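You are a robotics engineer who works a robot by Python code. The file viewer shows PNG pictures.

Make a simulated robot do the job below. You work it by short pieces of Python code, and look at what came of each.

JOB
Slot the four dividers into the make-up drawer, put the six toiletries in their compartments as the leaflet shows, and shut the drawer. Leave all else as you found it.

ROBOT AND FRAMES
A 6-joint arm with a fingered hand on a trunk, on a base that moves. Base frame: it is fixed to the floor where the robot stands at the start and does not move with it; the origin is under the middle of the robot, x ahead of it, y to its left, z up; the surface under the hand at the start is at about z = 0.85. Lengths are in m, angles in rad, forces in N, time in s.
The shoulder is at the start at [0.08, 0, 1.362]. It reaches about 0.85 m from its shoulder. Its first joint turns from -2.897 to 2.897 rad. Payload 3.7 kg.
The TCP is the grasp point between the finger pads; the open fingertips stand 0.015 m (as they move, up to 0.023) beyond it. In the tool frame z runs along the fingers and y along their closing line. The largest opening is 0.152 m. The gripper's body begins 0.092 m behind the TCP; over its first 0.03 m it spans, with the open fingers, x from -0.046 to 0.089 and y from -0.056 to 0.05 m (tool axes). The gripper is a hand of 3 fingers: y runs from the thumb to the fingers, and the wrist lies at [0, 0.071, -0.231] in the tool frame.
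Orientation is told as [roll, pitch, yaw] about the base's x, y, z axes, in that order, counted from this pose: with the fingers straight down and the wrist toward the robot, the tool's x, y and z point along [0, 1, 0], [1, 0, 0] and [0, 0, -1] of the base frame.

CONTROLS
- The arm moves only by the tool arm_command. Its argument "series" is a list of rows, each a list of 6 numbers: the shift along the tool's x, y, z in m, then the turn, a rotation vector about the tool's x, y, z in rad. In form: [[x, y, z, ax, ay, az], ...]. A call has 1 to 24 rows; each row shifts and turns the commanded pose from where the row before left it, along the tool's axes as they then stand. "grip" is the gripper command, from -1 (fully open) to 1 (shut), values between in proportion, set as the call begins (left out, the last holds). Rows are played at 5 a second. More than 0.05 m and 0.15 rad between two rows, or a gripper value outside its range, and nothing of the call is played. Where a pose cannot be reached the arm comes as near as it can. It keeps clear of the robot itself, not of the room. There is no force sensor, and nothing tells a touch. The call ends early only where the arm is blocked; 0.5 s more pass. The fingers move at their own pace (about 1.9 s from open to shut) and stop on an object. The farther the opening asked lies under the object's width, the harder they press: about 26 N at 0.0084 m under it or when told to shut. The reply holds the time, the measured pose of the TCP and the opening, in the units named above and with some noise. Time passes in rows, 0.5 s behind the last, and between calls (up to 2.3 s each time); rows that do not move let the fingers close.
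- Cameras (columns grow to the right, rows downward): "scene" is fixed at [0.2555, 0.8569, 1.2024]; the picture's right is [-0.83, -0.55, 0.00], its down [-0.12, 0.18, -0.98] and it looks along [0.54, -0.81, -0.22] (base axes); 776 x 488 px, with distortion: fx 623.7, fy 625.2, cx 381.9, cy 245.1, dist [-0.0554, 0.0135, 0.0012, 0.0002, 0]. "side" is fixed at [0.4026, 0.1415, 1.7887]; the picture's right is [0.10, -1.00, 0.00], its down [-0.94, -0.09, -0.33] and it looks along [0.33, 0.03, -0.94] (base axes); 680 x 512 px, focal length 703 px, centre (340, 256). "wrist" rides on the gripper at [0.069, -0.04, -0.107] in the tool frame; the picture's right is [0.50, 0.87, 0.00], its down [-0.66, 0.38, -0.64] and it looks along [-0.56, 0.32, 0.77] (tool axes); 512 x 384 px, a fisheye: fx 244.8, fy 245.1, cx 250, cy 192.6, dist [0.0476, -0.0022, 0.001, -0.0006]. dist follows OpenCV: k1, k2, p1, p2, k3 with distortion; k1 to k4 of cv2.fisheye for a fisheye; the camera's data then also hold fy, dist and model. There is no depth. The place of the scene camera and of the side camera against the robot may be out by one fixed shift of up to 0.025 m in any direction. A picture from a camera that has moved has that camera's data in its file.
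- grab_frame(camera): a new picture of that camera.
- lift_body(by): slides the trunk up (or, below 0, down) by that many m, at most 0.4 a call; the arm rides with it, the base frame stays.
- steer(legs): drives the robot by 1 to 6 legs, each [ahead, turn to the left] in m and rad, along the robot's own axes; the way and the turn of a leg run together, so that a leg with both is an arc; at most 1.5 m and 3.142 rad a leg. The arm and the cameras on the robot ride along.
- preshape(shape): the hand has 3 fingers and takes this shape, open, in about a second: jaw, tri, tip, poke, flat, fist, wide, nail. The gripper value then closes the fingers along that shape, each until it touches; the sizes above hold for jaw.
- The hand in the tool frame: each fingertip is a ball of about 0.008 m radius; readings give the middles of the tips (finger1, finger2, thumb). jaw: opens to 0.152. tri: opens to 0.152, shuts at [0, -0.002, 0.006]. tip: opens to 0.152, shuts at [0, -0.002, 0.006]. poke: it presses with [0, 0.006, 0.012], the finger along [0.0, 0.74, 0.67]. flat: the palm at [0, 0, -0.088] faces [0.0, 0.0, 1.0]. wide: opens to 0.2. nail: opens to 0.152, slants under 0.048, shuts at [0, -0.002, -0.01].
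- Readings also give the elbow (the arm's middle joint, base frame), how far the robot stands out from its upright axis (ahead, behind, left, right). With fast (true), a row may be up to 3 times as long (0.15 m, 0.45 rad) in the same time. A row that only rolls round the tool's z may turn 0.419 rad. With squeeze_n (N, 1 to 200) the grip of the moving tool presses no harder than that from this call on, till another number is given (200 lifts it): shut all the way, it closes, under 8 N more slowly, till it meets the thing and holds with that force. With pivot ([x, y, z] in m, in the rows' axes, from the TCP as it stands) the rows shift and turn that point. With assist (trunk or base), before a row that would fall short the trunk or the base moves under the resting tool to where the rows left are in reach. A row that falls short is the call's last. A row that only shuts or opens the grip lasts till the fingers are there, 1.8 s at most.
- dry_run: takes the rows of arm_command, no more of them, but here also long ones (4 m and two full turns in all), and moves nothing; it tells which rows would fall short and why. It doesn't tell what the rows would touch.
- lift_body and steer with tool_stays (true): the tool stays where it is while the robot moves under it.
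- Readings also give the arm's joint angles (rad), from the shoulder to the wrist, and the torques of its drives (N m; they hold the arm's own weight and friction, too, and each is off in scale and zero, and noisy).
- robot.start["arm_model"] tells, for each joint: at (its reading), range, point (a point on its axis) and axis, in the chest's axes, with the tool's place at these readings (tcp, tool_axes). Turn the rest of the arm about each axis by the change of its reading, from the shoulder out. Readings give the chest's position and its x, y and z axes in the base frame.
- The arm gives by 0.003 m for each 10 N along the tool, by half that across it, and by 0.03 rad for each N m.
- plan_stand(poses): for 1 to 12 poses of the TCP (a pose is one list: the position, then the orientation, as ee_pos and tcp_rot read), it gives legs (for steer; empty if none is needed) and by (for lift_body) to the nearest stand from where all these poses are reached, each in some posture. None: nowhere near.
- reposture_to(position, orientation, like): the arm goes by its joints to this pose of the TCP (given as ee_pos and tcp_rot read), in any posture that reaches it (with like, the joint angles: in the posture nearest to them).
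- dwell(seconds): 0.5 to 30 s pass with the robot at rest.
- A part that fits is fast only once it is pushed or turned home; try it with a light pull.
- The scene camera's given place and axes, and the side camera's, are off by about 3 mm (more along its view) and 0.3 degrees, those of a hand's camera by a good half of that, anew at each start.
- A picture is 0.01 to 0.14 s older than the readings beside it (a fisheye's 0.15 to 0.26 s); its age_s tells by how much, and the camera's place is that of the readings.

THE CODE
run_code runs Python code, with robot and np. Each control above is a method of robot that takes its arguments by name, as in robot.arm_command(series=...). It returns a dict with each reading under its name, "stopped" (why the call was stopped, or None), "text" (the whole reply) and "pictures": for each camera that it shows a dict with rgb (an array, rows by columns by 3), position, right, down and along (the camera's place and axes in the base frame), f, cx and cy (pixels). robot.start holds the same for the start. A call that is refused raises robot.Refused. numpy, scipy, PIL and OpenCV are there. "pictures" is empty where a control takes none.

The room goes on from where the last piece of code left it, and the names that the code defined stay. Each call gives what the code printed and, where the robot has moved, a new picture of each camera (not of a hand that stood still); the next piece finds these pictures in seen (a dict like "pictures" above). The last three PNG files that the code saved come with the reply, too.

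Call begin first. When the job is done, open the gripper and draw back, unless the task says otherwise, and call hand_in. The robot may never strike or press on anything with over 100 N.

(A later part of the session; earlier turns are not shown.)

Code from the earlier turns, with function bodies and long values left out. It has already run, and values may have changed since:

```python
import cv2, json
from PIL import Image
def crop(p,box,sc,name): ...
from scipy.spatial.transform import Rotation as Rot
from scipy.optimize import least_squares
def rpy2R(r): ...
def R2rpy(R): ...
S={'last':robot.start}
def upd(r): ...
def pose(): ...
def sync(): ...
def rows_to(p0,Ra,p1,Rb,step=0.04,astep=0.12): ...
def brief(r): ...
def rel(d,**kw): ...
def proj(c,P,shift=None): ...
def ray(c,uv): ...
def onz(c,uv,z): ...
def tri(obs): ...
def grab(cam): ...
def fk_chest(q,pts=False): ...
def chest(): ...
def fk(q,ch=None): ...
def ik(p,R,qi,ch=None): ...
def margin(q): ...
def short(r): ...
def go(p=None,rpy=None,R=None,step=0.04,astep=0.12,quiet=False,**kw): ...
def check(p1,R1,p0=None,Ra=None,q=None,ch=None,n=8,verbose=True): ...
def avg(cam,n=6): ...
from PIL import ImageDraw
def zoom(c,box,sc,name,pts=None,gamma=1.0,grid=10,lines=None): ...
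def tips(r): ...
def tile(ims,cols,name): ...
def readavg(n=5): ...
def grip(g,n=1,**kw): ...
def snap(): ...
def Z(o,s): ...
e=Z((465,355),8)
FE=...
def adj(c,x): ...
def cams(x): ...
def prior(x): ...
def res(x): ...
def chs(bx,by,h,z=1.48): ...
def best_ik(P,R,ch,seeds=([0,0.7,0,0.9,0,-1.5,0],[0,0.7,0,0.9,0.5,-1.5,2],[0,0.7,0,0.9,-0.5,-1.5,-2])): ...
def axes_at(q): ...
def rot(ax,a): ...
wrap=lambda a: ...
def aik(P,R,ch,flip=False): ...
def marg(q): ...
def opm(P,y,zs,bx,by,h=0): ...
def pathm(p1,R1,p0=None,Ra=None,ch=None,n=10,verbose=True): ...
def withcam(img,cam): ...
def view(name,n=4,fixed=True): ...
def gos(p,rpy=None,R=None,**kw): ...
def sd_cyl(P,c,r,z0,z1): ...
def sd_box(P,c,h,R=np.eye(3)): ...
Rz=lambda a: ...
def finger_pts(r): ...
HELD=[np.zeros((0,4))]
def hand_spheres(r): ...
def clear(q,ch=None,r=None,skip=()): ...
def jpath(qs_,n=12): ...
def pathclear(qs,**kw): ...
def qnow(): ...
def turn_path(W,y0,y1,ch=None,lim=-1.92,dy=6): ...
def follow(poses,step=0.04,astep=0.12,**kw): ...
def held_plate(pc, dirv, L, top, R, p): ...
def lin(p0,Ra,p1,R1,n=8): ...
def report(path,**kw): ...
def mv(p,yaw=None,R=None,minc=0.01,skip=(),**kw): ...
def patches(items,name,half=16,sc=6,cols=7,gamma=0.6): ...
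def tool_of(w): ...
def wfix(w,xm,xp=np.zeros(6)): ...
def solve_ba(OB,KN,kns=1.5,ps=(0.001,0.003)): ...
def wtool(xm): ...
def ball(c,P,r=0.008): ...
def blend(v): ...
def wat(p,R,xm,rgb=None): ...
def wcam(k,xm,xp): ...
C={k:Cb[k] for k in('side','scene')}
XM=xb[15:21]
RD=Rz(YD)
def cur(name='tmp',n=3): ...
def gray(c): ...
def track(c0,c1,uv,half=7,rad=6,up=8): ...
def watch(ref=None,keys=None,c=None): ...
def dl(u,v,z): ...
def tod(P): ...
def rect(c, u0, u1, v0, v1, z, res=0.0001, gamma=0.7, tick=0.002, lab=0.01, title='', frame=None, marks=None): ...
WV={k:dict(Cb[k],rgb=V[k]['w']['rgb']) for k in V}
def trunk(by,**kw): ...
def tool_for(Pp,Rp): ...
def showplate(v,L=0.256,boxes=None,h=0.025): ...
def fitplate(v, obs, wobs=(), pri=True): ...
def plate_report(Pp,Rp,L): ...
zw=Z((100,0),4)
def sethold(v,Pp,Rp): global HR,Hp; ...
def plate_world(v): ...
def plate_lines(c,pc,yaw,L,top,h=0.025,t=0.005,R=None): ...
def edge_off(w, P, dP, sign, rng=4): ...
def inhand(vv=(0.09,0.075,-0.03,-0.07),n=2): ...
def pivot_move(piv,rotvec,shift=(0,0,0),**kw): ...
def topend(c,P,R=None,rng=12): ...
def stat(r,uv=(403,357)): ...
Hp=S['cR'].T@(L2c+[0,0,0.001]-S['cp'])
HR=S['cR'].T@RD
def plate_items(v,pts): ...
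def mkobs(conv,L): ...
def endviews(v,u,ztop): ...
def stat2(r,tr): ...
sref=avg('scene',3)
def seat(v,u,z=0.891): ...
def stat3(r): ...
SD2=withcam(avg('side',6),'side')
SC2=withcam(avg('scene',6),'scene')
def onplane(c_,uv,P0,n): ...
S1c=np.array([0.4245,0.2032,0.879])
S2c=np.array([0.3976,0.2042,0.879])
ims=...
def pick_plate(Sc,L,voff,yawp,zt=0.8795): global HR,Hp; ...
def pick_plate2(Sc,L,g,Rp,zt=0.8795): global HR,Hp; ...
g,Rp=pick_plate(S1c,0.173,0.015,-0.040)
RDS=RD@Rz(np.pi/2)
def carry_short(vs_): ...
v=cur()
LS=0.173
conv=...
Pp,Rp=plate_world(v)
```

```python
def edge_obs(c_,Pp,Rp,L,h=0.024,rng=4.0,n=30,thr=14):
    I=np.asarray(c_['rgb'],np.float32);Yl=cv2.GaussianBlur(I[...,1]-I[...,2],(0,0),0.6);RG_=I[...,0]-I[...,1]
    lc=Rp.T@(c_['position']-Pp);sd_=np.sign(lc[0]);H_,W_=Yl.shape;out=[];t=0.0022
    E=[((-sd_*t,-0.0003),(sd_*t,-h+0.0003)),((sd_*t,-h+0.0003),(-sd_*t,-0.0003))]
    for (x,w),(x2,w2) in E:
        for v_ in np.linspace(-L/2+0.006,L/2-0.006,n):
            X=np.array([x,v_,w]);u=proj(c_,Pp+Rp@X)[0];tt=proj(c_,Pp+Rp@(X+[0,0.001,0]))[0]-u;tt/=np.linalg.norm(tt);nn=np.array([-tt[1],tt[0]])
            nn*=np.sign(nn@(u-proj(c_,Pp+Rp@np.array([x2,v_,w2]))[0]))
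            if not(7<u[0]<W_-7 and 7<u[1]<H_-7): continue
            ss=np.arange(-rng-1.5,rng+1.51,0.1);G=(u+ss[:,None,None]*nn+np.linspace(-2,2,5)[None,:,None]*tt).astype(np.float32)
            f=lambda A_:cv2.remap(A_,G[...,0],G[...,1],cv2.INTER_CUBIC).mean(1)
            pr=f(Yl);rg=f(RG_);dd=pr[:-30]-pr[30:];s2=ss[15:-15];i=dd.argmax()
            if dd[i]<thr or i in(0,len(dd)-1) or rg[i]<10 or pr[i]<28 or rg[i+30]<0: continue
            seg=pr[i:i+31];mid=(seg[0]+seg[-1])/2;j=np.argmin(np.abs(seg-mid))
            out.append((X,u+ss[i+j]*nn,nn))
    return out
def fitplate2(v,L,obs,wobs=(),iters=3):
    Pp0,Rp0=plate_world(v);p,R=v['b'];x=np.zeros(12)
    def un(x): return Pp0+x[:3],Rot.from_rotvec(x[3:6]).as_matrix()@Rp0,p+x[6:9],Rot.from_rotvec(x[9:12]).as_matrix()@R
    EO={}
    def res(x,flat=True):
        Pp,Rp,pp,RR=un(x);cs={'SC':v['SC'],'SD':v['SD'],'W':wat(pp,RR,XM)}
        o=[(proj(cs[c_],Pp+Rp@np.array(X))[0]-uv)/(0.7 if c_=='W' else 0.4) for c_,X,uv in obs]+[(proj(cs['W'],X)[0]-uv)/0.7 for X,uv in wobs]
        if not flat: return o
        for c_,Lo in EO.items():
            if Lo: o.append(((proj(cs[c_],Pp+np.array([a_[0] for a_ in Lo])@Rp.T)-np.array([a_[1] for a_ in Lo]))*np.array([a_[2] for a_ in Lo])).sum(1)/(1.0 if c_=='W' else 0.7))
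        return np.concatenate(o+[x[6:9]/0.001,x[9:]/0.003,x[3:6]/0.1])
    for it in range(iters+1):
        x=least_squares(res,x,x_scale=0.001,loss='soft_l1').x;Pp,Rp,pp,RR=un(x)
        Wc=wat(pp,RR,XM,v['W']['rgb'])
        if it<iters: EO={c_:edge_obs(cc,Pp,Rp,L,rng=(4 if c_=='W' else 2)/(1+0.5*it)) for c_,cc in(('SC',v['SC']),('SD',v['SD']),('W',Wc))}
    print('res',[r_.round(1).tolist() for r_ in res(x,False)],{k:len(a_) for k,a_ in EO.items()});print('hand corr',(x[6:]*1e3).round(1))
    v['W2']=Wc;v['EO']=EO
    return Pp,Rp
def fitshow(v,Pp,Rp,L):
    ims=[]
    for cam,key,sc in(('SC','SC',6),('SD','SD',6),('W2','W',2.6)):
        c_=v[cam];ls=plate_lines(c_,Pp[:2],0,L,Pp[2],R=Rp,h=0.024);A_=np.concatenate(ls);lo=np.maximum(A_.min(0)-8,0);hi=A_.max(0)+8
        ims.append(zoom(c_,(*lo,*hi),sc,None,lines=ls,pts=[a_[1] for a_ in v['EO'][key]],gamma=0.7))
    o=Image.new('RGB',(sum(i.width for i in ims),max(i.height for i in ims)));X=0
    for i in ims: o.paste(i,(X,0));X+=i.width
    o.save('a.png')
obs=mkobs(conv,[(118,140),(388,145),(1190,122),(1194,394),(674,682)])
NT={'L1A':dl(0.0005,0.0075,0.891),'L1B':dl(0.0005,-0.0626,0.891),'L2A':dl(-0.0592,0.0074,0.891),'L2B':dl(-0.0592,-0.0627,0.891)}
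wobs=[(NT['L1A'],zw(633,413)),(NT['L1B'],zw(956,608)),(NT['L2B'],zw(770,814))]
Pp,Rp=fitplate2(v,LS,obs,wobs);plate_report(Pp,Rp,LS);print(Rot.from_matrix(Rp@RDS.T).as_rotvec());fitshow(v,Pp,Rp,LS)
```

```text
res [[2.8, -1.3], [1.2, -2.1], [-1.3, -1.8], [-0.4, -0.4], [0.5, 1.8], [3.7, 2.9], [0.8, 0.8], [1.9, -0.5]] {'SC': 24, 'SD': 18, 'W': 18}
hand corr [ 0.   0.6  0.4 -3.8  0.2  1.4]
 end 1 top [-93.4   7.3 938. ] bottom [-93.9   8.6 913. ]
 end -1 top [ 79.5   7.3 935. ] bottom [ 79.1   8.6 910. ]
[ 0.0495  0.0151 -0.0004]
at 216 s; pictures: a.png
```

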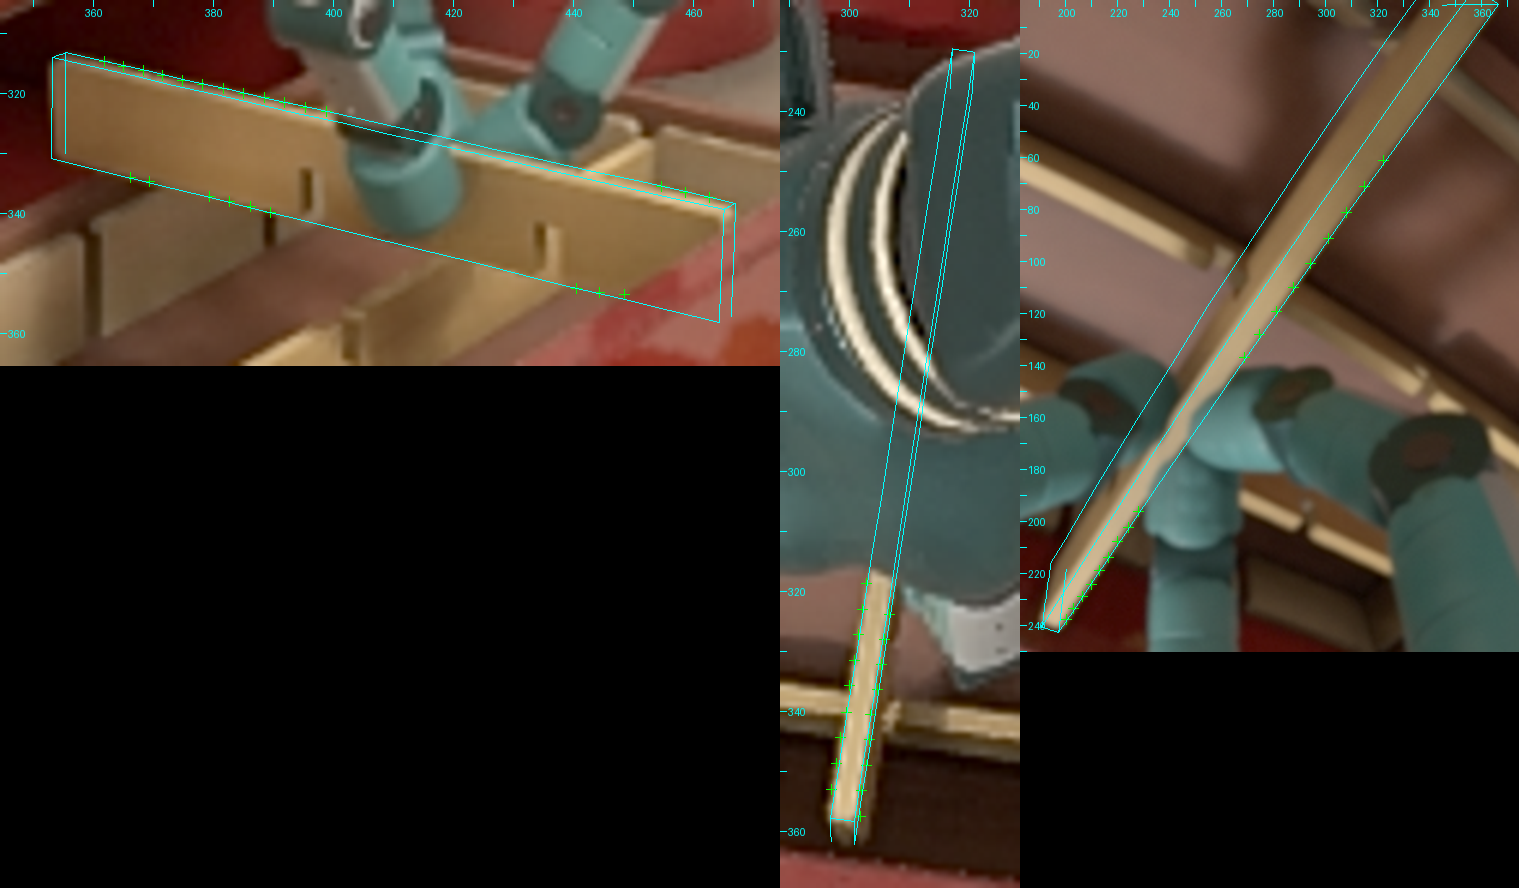

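```python
def strip(c_,Pp,Rp,L,half=14,sc=8,n=500,gamma=0.6,h=0.024):
    lc=Rp.T@(c_['position']-Pp);sd_=np.sign(lc[0]);vs_=np.linspace(-L/2,L/2,n);t=0.0022
    pr=lambda x,w:proj(c_,Pp+np.c_[np.full(n,x),vs_,np.full(n,w)]@Rp.T)
    A_=pr(-sd_*t,-0.0003);B_=pr(sd_*t,-h+0.0003);M_=pr(sd_*t,-0.0003);tt=np.gradient(A_,axis=0);tt/=np.linalg.norm(tt,axis=1)[:,None];nn=np.c_[-tt[:,1],tt[:,0]]
    nn*=np.sign(((B_-A_)*nn).sum(1).mean());ss=np.arange(-half/2,half*1.5,1/sc)
    G=(A_[:,None]+ss[None,:,None]*nn[:,None]).astype(np.float32);I=cv2.remap(np.asarray(c_['rgb'],np.float32),G[...,0],G[...,1],cv2.INTER_CUBIC)
    im=Image.fromarray((255*(np.clip(I,0,255)/255)**gamma).astype(np.uint8));d=ImageDraw.Draw(im)
    for Q in(A_,M_,B_):
        o=((Q-A_)*nn).sum(1)
        for i in range(0,n,20): X=(o[i]+half/2)*sc;d.line([X,i,X,i+4],fill=(0,255,255))
    def cv(X,Y,which):
        i=int(Y);uv=A_[i]+(X/sc-half/2)*nn[i];x,w={'top':(-sd_*t,-0.0003),'mid':(sd_*t,-0.0003),'bot':(sd_*t,-h+0.0003)}[which]
        if which=='bot':
            o=(B_-A_[i])@tt[i];j=np.argmin(np.abs(o));return (np.array([x,vs_[j],w]),uv,nn[i])
        return (np.array([x,vs_[i],w]),uv,nn[i])
    return im,cv
def strips(v,Pp,Rp,L,key='W'):
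    i1,c1=strip(v[key],Pp,Rp,L,half=24,sc=8,n=700);i2,c2=strip(v['SD'],Pp,Rp,L,half=9.6,sc=20,n=700);tile([i1,i2],2,'b.png');return c1,c2
c1,c2=strips(v,Pp,Rp,LS,'W2')
```

```text
at 216 s; pictures: b.png
```

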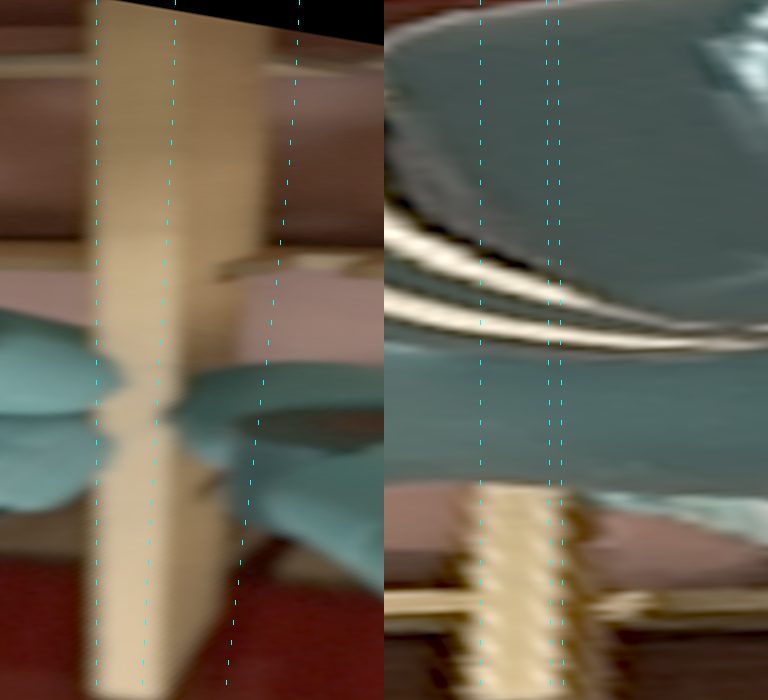

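```python
def fitplate2(v,L,obs,wobs=(),man=None,iters=3):
    Pp0,Rp0=plate_world(v);p,R=v['b'];x=np.zeros(12);man=man or {}
    def un(x): return Pp0+x[:3],Rot.from_rotvec(x[3:6]).as_matrix()@Rp0,p+x[6:9],Rot.from_rotvec(x[9:12]).as_matrix()@R
    EO={}
    def lres(c_,Lo,Pp,Rp): return ((proj(c_,Pp+np.array([a_[0] for a_ in Lo])@Rp.T)-np.array([a_[1] for a_ in Lo]))*np.array([a_[2] for a_ in Lo])).sum(1)
    def res(x,flat=True):
        Pp,Rp,pp,RR=un(x);cs={'SC':v['SC'],'SD':v['SD'],'W':wat(pp,RR,XM)}
        o=[(proj(cs[c_],Pp+Rp@np.array(X))[0]-uv)/(0.7 if c_=='W' else 0.5) for c_,X,uv in obs]+[(proj(cs['W'],X)[0]-uv)/0.7 for X,uv in wobs]
        o+=[lres(cs[c_],Lo,Pp,Rp)/0.5 for c_,Lo in man.items()]
        if not flat: return o
        o+=[lres(cs[c_],Lo,Pp,Rp)/(1.5 if c_=='W' else 1.0) for c_,Lo in EO.items() if Lo]
        return np.concatenate(o+[x[6:9]/0.001,x[9:]/0.003,x[3:6]/0.1])
    for it in range(iters+1):
        x=least_squares(res,x,x_scale=0.001,loss='soft_l1').x;Pp,Rp,pp,RR=un(x)
        Wc=wat(pp,RR,XM,v['W']['rgb'])
        if it<iters:
            EO={c_:edge_obs(cc,Pp,Rp,L,rng=(4 if c_=='W' else 2)/(1+0.5*it)) for c_,cc in(('SC',v['SC']),('SD',v['SD']),('W',Wc))}
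            EO['SD']=[a_ for a_ in EO['SD'] if a_[0][2]>-0.01]
    print('res',[r_.round(1).tolist() for r_ in res(x,False)],{k:len(a_) for k,a_ in EO.items()});print('hand corr',(x[6:]*1e3).round(1))
    v['W2']=Wc;v['EO']=EO
    return Pp,Rp
man={'W':[c1(264,100,'bot'),c1(252,230,'bot'),c1(241,320,'bot'),c1(220,580,'bot')],'SD':[c2(212,660,'bot'),c2(208,530,'bot')]}
Pp,Rp=fitplate2(v,LS,obs,wobs,man);plate_report(Pp,Rp,LS);print(Rot.from_matrix(Rp@RDS.T).as_rotvec())
sethold(v,Pp,Rp)
p,R=tool_for(dl(-0.012,0.0076,0.929),RDS);print(p,R2rpy(R))
mv(p,R=R,step=0.004,astep=0.02,minc=-0.005)
v=cur();Pp,Rp=plate_world(v)
Pp,Rp=fitplate2(v,LS,[],[]);plate_report(Pp,Rp,LS);fitshow(v,*plate_world(v),LS)
c1,c2=strips(v,*plate_world(v),LS)
conv=patches(plate_items(v,[(0,-LS/2,0),(0,-LS/2,-0.023),(0,LS/2,0)])+[(('W',k),v['W'],proj(v['W'],NT[k])[0]) for k in NT],'c.png',half=12,sc=11,cols=5,gamma=0.8)
```

```text
res [[2.7, -0.4], [3.1, -1.8], [-1.4, -0.9], [-0.2, -0.6], [0.2, 0.7], [3.1, 2.6], [0.4, 0.6], [1.5, -0.5], [0.2, 0.7, 1.0, -1.1], [-0.3, 0.2]] {'SC': 25, 'SD': 9, 'W': 22}
hand corr [ 0.   0.3  0.4 -2.1  0.1  1.3]
 end 1 top [-93.2   7.3 937.6] bottom [-93.6   6.6 912.6]
 end -1 top [ 79.8   6.5 934.3] bottom [ 79.3   5.8 909.3]
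[-0.0272  0.0204 -0.0043]
[0.6249 0.1972 0.9281] [ 0.0193  0.028  -1.6081]
t 216.8 pos [0.6255, 0.1966, 0.9277] rot [0.02, 0.029, -1.611] w 0.0031 stop None q [-0.269, 0.487, 0.0, 1.199, 0.688, -1.443, 1.866]
pose [0.6249 0.1969 0.9278] [ 0.019   0.0282 -1.6096] read-cmd [ 0.8 -0.5 -0.1] [ 1.  -0.7 -3. ]
res [] {'SC': 17, 'SD': 1, 'W': 6}
hand corr [ 0.  0. -0. -0. -0. -0.]
 end 1 top [ 48.    8.9 929.8] bottom [ 48.   10.4 904.9]
 end -1 top [221.    8.6 929.8] bottom [221.   10.1 904.9]
at 217 s; pictures: scene, wrist, side, a.png, b.png, c.png
```

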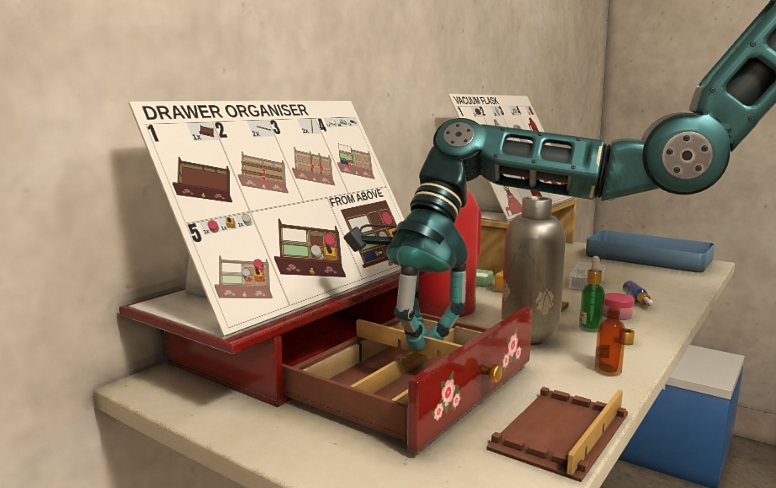

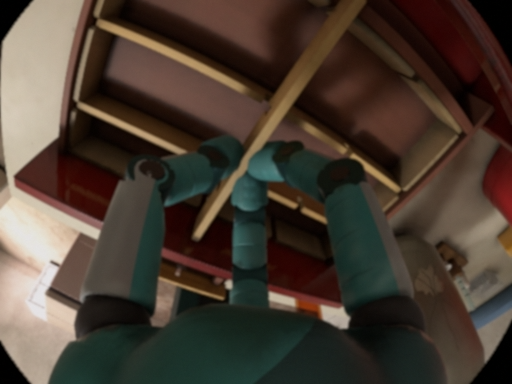

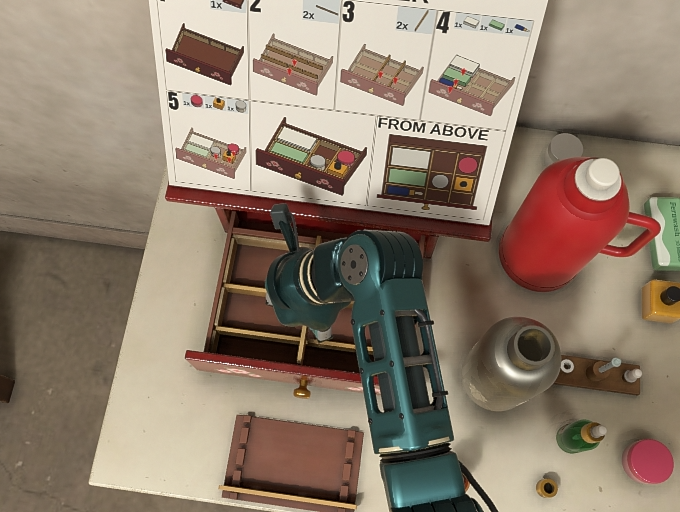

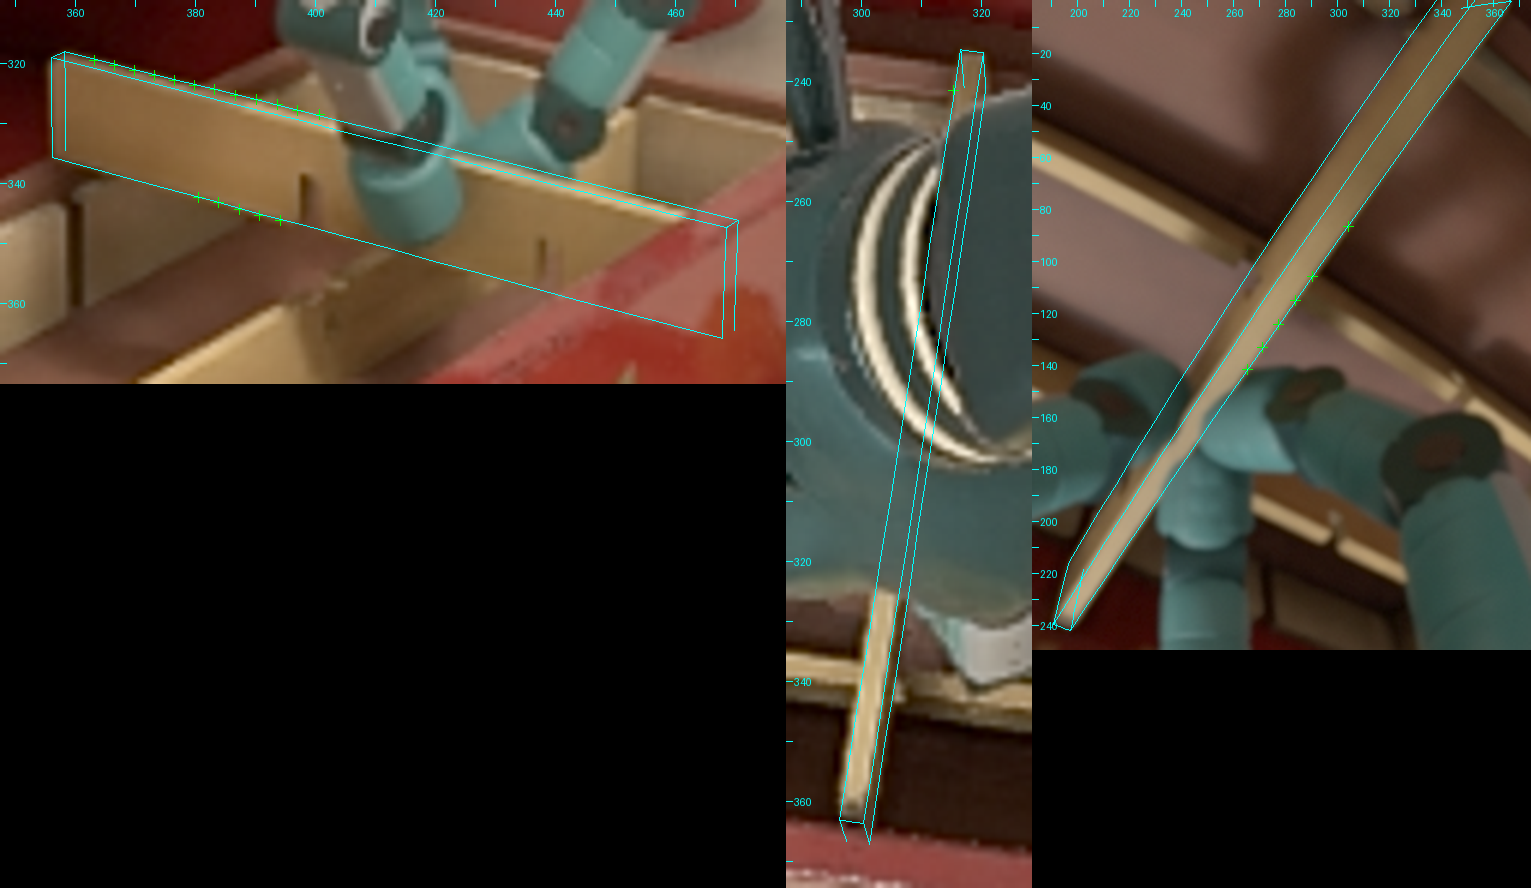

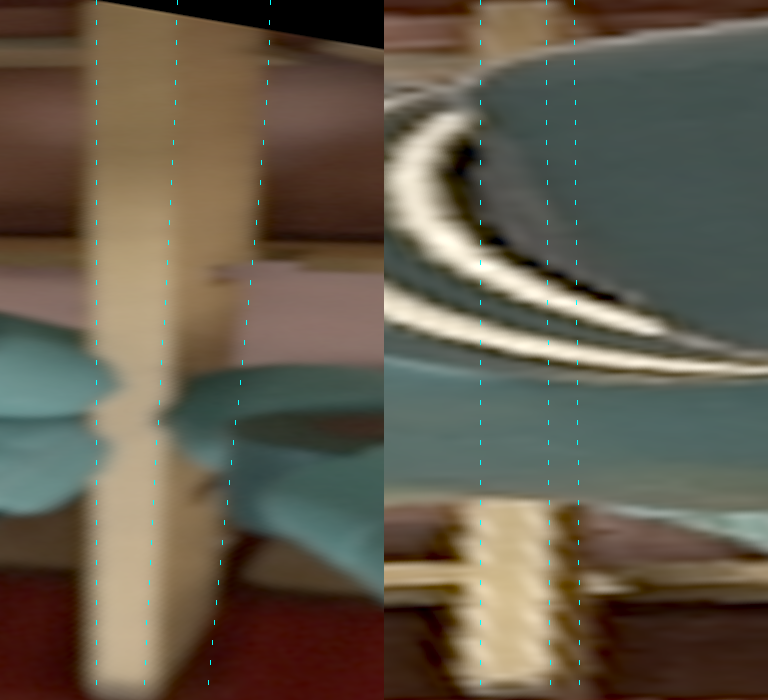

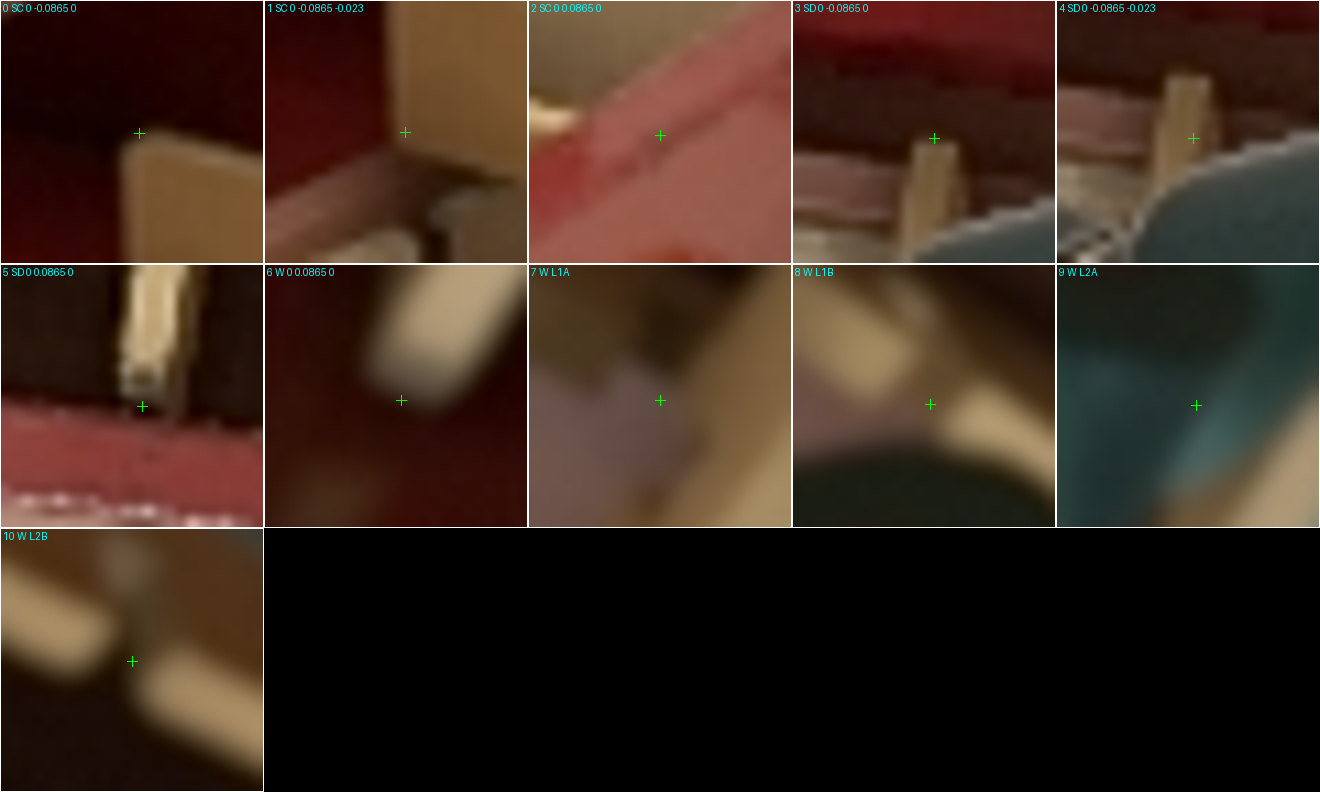

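```python
VV=(-0.06,-0.04,0.065,0.075)
o0,w0=inhand(VV);print(o0)
def statS(r,tr):
    o,w=inhand(VV);s_=avg('scene',2)
    print(S['cp'][2].round(4),((np.array(r['ee_pos'])-S['cp'])*1e3).round(1),(o-o0).round(1),'end',track(w0,w,(195,237),5,8),[track(sref,s_,*t).round(1).tolist() for t in tr]);return np.abs(o-o0)[[0,2,4,6]].max()
sref=avg('scene',3);tr=[((359,321),4,16),((495,374),6,4)]
for z in(0.929,0.925,0.922,0.919,0.916,0.913,0.910):
    p,R=tool_for(dl(-0.0144,0.0075,z),RDS);r=go(p,R=R,step=0.003,quiet=True)
    if statS(r,tr)>1.2: break
v=cur();v['W2']=v['W'];v['EO']={k:[] for k in('SC','SD','W')};fitshow(v,*plate_world(v),LS)
```

```text
[-0.4 -1.6 -0.3 -0.5  0.   0.5 -0.1  0.3]
0.9281 [ 1.5 -0.6 -0.4] [-0.1  0.3 -0.1  0.  -0.1  0.4  0.   0. ] end [-0.125  0.125  1.   ] [[0.5, 0.1, 1.0], [0.0, -0.1, 1.0]]
0.9241 [ 0.1 -0.4 -0.3] [-0.2  0.4 -0.1  0.1 -0.1  0.   0.1 -0.1] end [ 2.   -3.25  0.99] [[1.1, 2.4, 1.0], [0.0, -0.1, 1.0]]
0.9211 [-0.   0.4 -1. ] [-0.1 -0.3 -0.1  0.  -0.   0.   0.  -0.1] end [ 2.75  -4.375  0.99 ] [[1.2, 4.6, 1.0], [0.0, -0.1, 1.0]]
0.9181 [ 0.8 -0.3 -0.6] [ 0.   0.5  0.  -0.1 -0.1 -0.1  0.  -0.3] end [ 5.125 -8.     0.99 ] [[1.1, 7.2, 1.0], [0.0, 0.0, 1.0]]
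0.9151 [ 0.9  0.6 -0.7] [-0.1  0.   0.  -0.1 -0.1 -0.1  0.  -0.3] end [ 5.125 -8.     0.99 ] [[1.2, 8.4, 1.0], [0.0, 0.0, 1.0]]
0.9121 [-0.1 -0.  -1.5] [-0.1  0.7 -0.1  0.  -0.  -0.3 -0.1 -0.4] end [ 0.    -1.125  0.95 ] [[1.1, 10.9, 1.0], [0.0, -0.1, 1.0]]
0.9091 [ 0.4 -0.2 -1.7] [-0.1  0.4 -0.1  0.  -0.  -0.4 -0.1 -0.4] end [ 0.    -1.625  0.95 ] [[1.1, 12.8, 1.0], [0.0, 0.0, 1.0]]
pose [0.6229 0.1973 0.9085] [ 0.0193  0.0275 -1.6098] read-cmd [ 0.7 -0.2 -1.4] [-2.  -0.6 -4. ]
at 222 s; pictures: scene, wrist, side, a.png
```

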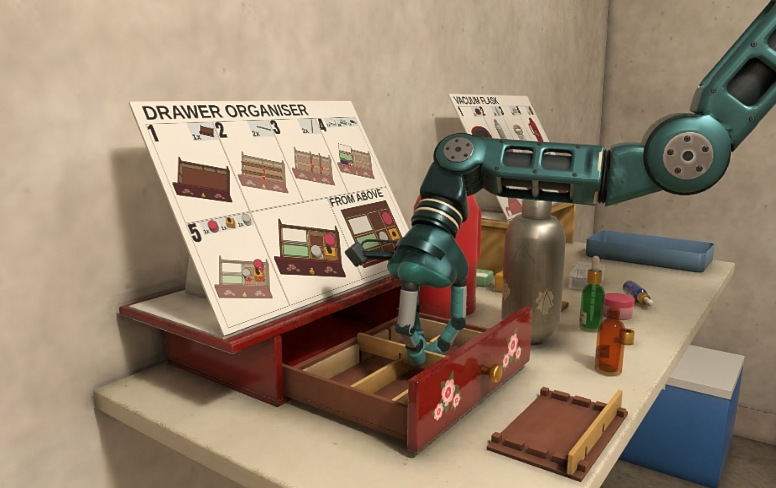

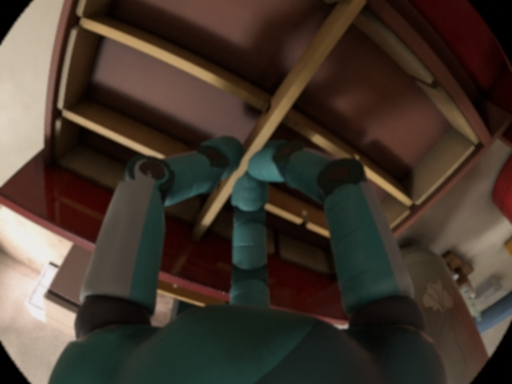

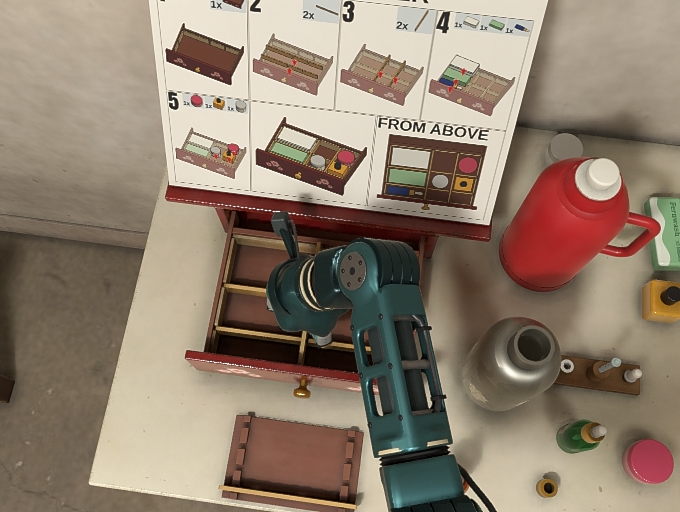

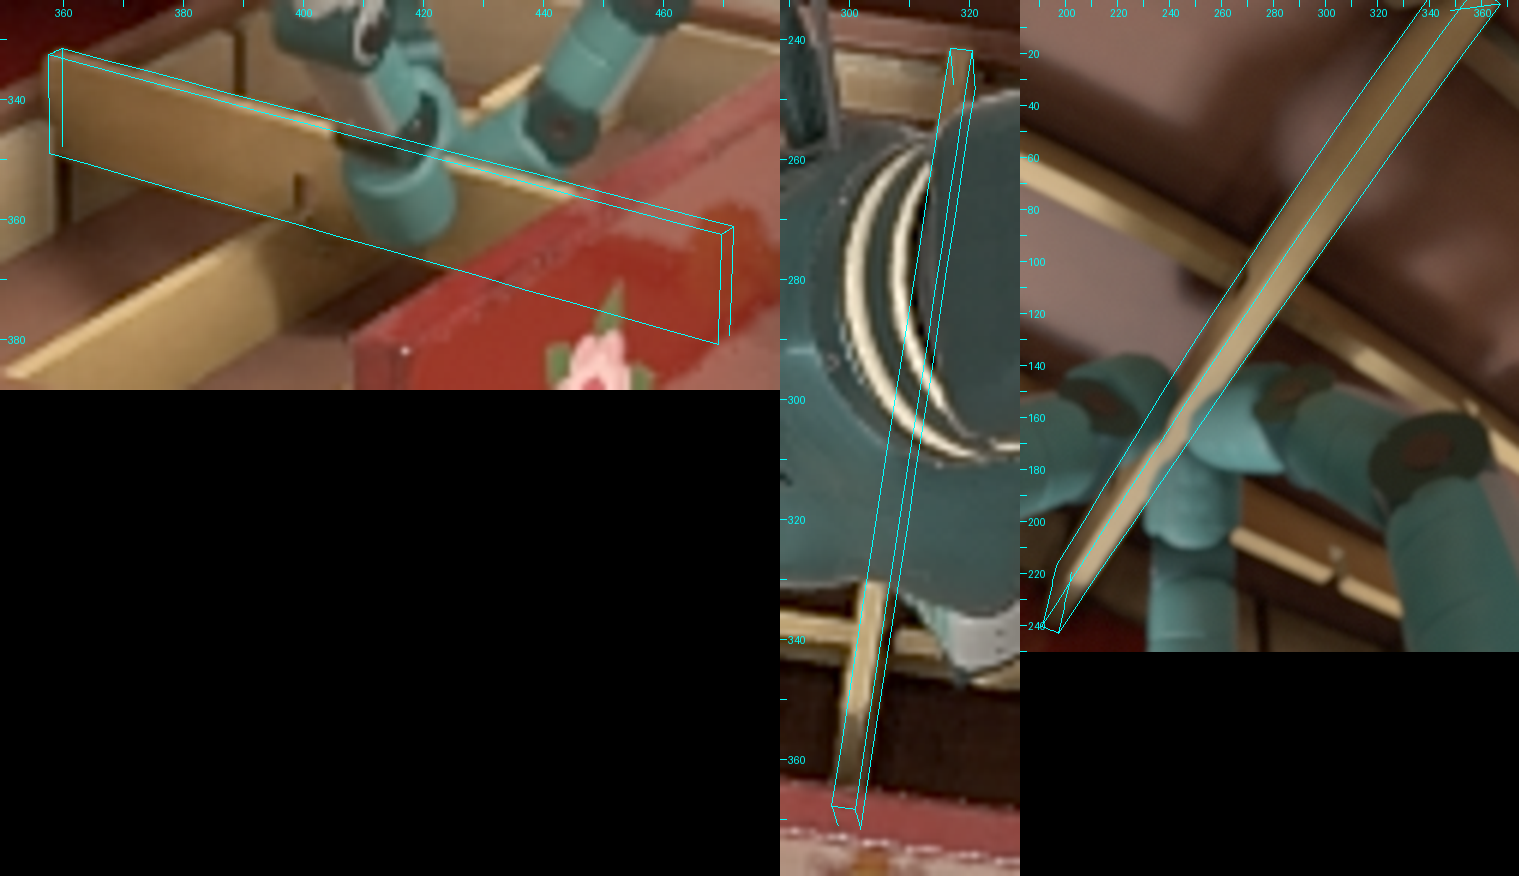

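```python
sref=avg('scene',3);tr=[((386,341),5,16),((495,374),6,4)]
for z in(0.907,0.904,0.901,0.898,0.895,0.893):
    p,R=tool_for(dl(-0.0144,0.0075,z),RDS);r=go(p,R=R,step=0.003,quiet=True)
    if statS(r,tr)>1.2: break
v=cur();v['W2']=v['W'];v['EO']={k:[] for k in('SC','SD','W')};fitshow(v,*plate_world(v),LS)
zoom(v['SC'],(340,300,480,400),8,'b.png',gamma=0.7)
```

```text
0.9061 [ 0.2 -0.6 -0. ] [-0.1  0.6 -0.3 -0.1 -0.  -0.6 -0.1 -0.4] end [ 0.5  -1.75  0.95] [[0.0, 1.4, 1.0], [0.0, -0.1, 1.0]]
0.9031 [ 0.9 -1.6 -0.7] [-0.3  0.9 -0.5 -1.8 -0.1 -0.6 -0.2 -0.6] end [ 0.375 -1.625  0.93 ] [[0.0, 4.1, 1.0], [0.0, 0.0, 1.0]]
0.9001 [ 0.6 -0.  -1. ] [-0.3  1.  -0.5 -2.  -0.1 -0.7  0.  -0.4] end [ 0.5  -2.    0.94] [[0.0, 5.9, 1.0], [0.0, -0.1, 1.0]]
0.8971 [ 1.  -0.3 -0.7] [-0.1  0.9 -0.5 -2.2 -0.1 -0.3 -0.2 -0.4] end [ 2.5  -5.    0.95] [[0.0, 8.2, 1.0], [0.0, 0.0, 1.0]]
0.8941 [1.1 0.4 0.5] [-0.1  0.9 -0.4 -2.3 -0.2 -0.4 -0.4 -0.5] end [ 2.375 -4.875  0.95 ] [[-0.4, 9.9, 0.9], [0.0, 0.0, 1.0]]
0.8921 [ 0.6  0.6 -0.2] [-0.1  1.1 -0.4 -2.5 -0.2  3.  -0.4 -0.8] end [ 2.875 -5.125  0.96 ] [[-1.8, 11.1, 0.9], [0.0, -0.1, 1.0]]
pose [0.623  0.1975 0.8919] [ 0.0191  0.0274 -1.6099] read-cmd [ 0.7  0.6 -0.2] [-2.  -0.6 -4. ]
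at 226 s; pictures: scene, wrist, side, a.png, b.png
```

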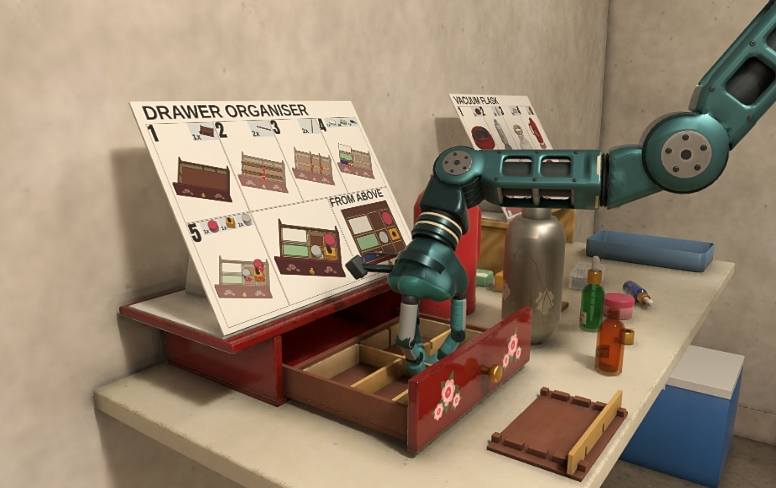

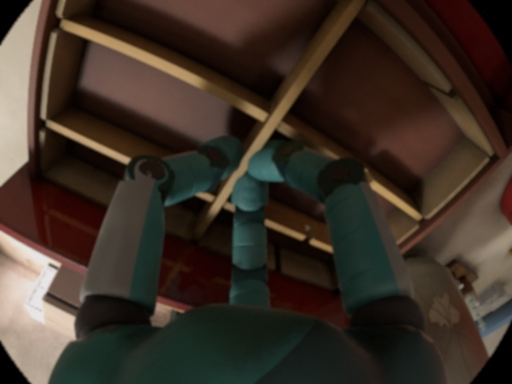

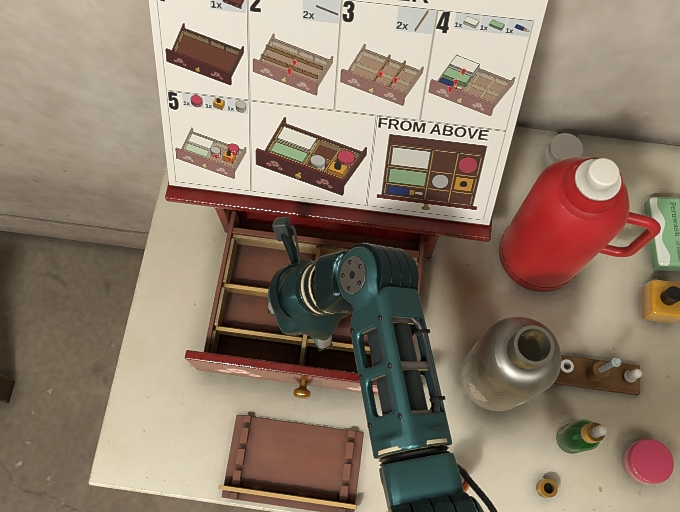

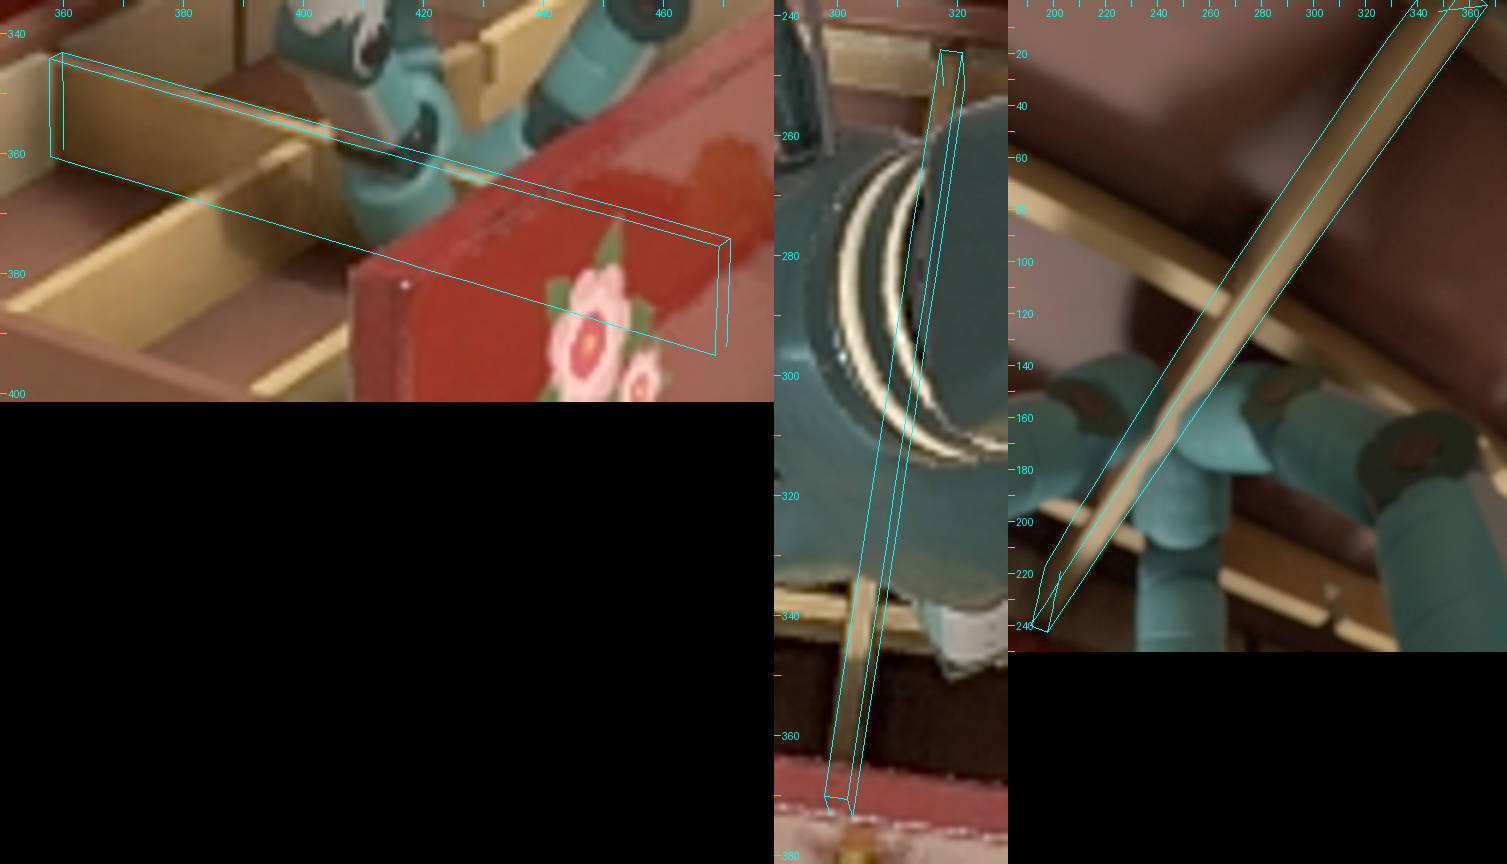

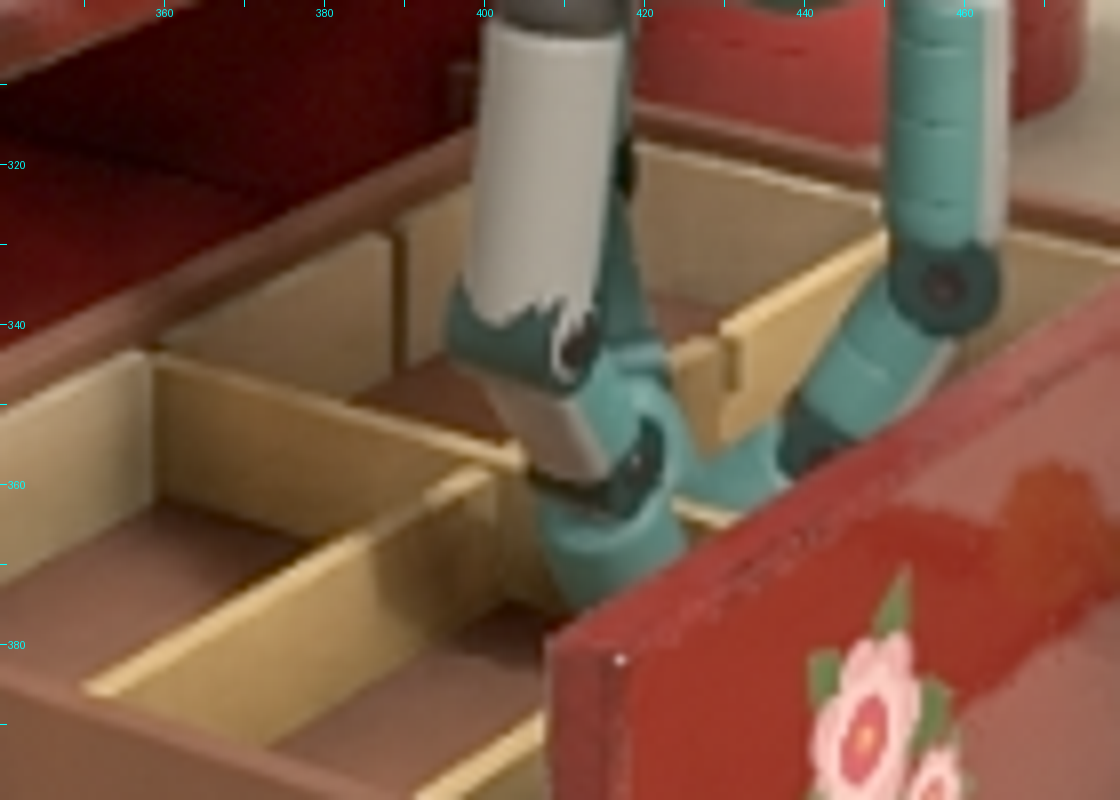

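```python
sref=avg('scene',3);tr=[((388,351),3,5),((410,343),5,5),((495,374),6,4)]
for z in(0.891,0.8895,0.891):
    p,R=tool_for(dl(-0.0144,0.0075,z),RDS);r=go(p,R=R,step=0.003,quiet=True);statS(r,tr)
grip(0.84);r=upd(robot.dwell(seconds=0.5));print(r['fingertips'])
HELD[0]=np.zeros((0,4))
rel([0,0,0.012],step=0.003)
rel([0,0,0.07],step=0.015)
trunk(0.03)
mv([0.50,0.36,1.04],-90)
SD3=withcam(avg('side',6),'side');SC3=withcam(avg('scene',6),'scene')
zoom(SD3,(180,200,440,410),5,'a.png',gamma=0.7)
zoom(SC3,(270,290,550,460),5,'b.png',gamma=0.7)
```

```text
0.8901 [ 1.6 -0.9  0.3] [-0.2  1.2 -0.4 -2.3 -0.1 -0.8 -0.3 -0.8] end [ 2.875 -5.125  0.96 ] [[3.9, 2.0, 1.0], [0.1, 1.1, 1.0], [0.0, 0.1, 1.0]]
0.8886 [ 1.7 -0.9  1.6] [-0.2  1.2 -0.4 -2.5 -0.1 -0.7 -0.1 -0.7] end [ 2.875 -5.25   0.95 ] [[4.1, 2.2, 1.0], [0.1, 1.2, 1.0], [0.0, 0.0, 1.0]]
0.8901 [ 1.3 -1.2  0.3] [-0.2  1.4 -0.4 -2.2 -0.1  3.4 -0.3 -0.8] end [ 3.125 -5.25   0.95 ] [[4.6, 2.4, 1.0], [0.1, 1.4, 1.0], [0.0, 0.0, 1.0]]
w 0.0137 [[0.0121, 0.0071, 0.0062], [-0.0102, 0.0071, 0.0049], [0.0003, -0.0152, 0.0063]] None
[[0.0121, 0.0071, 0.0062], [-0.0109, 0.006, 0.0048], [0.0003, -0.0152, 0.0063]]
t 229.9 pos [0.6216, 0.1965, 0.9013] rot [0.019, 0.028, -1.612] w 0.0147 stop None q [-0.271, 0.485, 0.0, 1.103, 0.696, -1.368, 1.805]
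t 231.4 pos [0.6227, 0.1963, 0.9716] rot [0.019, 0.028, -1.61] w 0.0137 stop None q [-0.269, 0.489, 0.0, 1.363, 0.681, -1.573, 1.97]
t 232.4 pos [0.6227, 0.1962, 1.0003] rot [0.019, 0.028, -1.612] w 0.0137 stop None q [-0.269, 0.49, 0.0, 1.37, 0.681, -1.578, 1.976]
chest dz 0.02849999999999997
read-cmd [ 0.1974 -1.0095 -1.8354]
t 234.2 pos [0.5016, 0.3604, 1.0395] rot [0.001, 0.005, -1.578] w 0.0137 stop None q [-0.733, 0.456, 0.0, 1.587, 0.497, -1.527, 2.419]
at 234 s; pictures: scene, wrist, side, a.png, b.png
```

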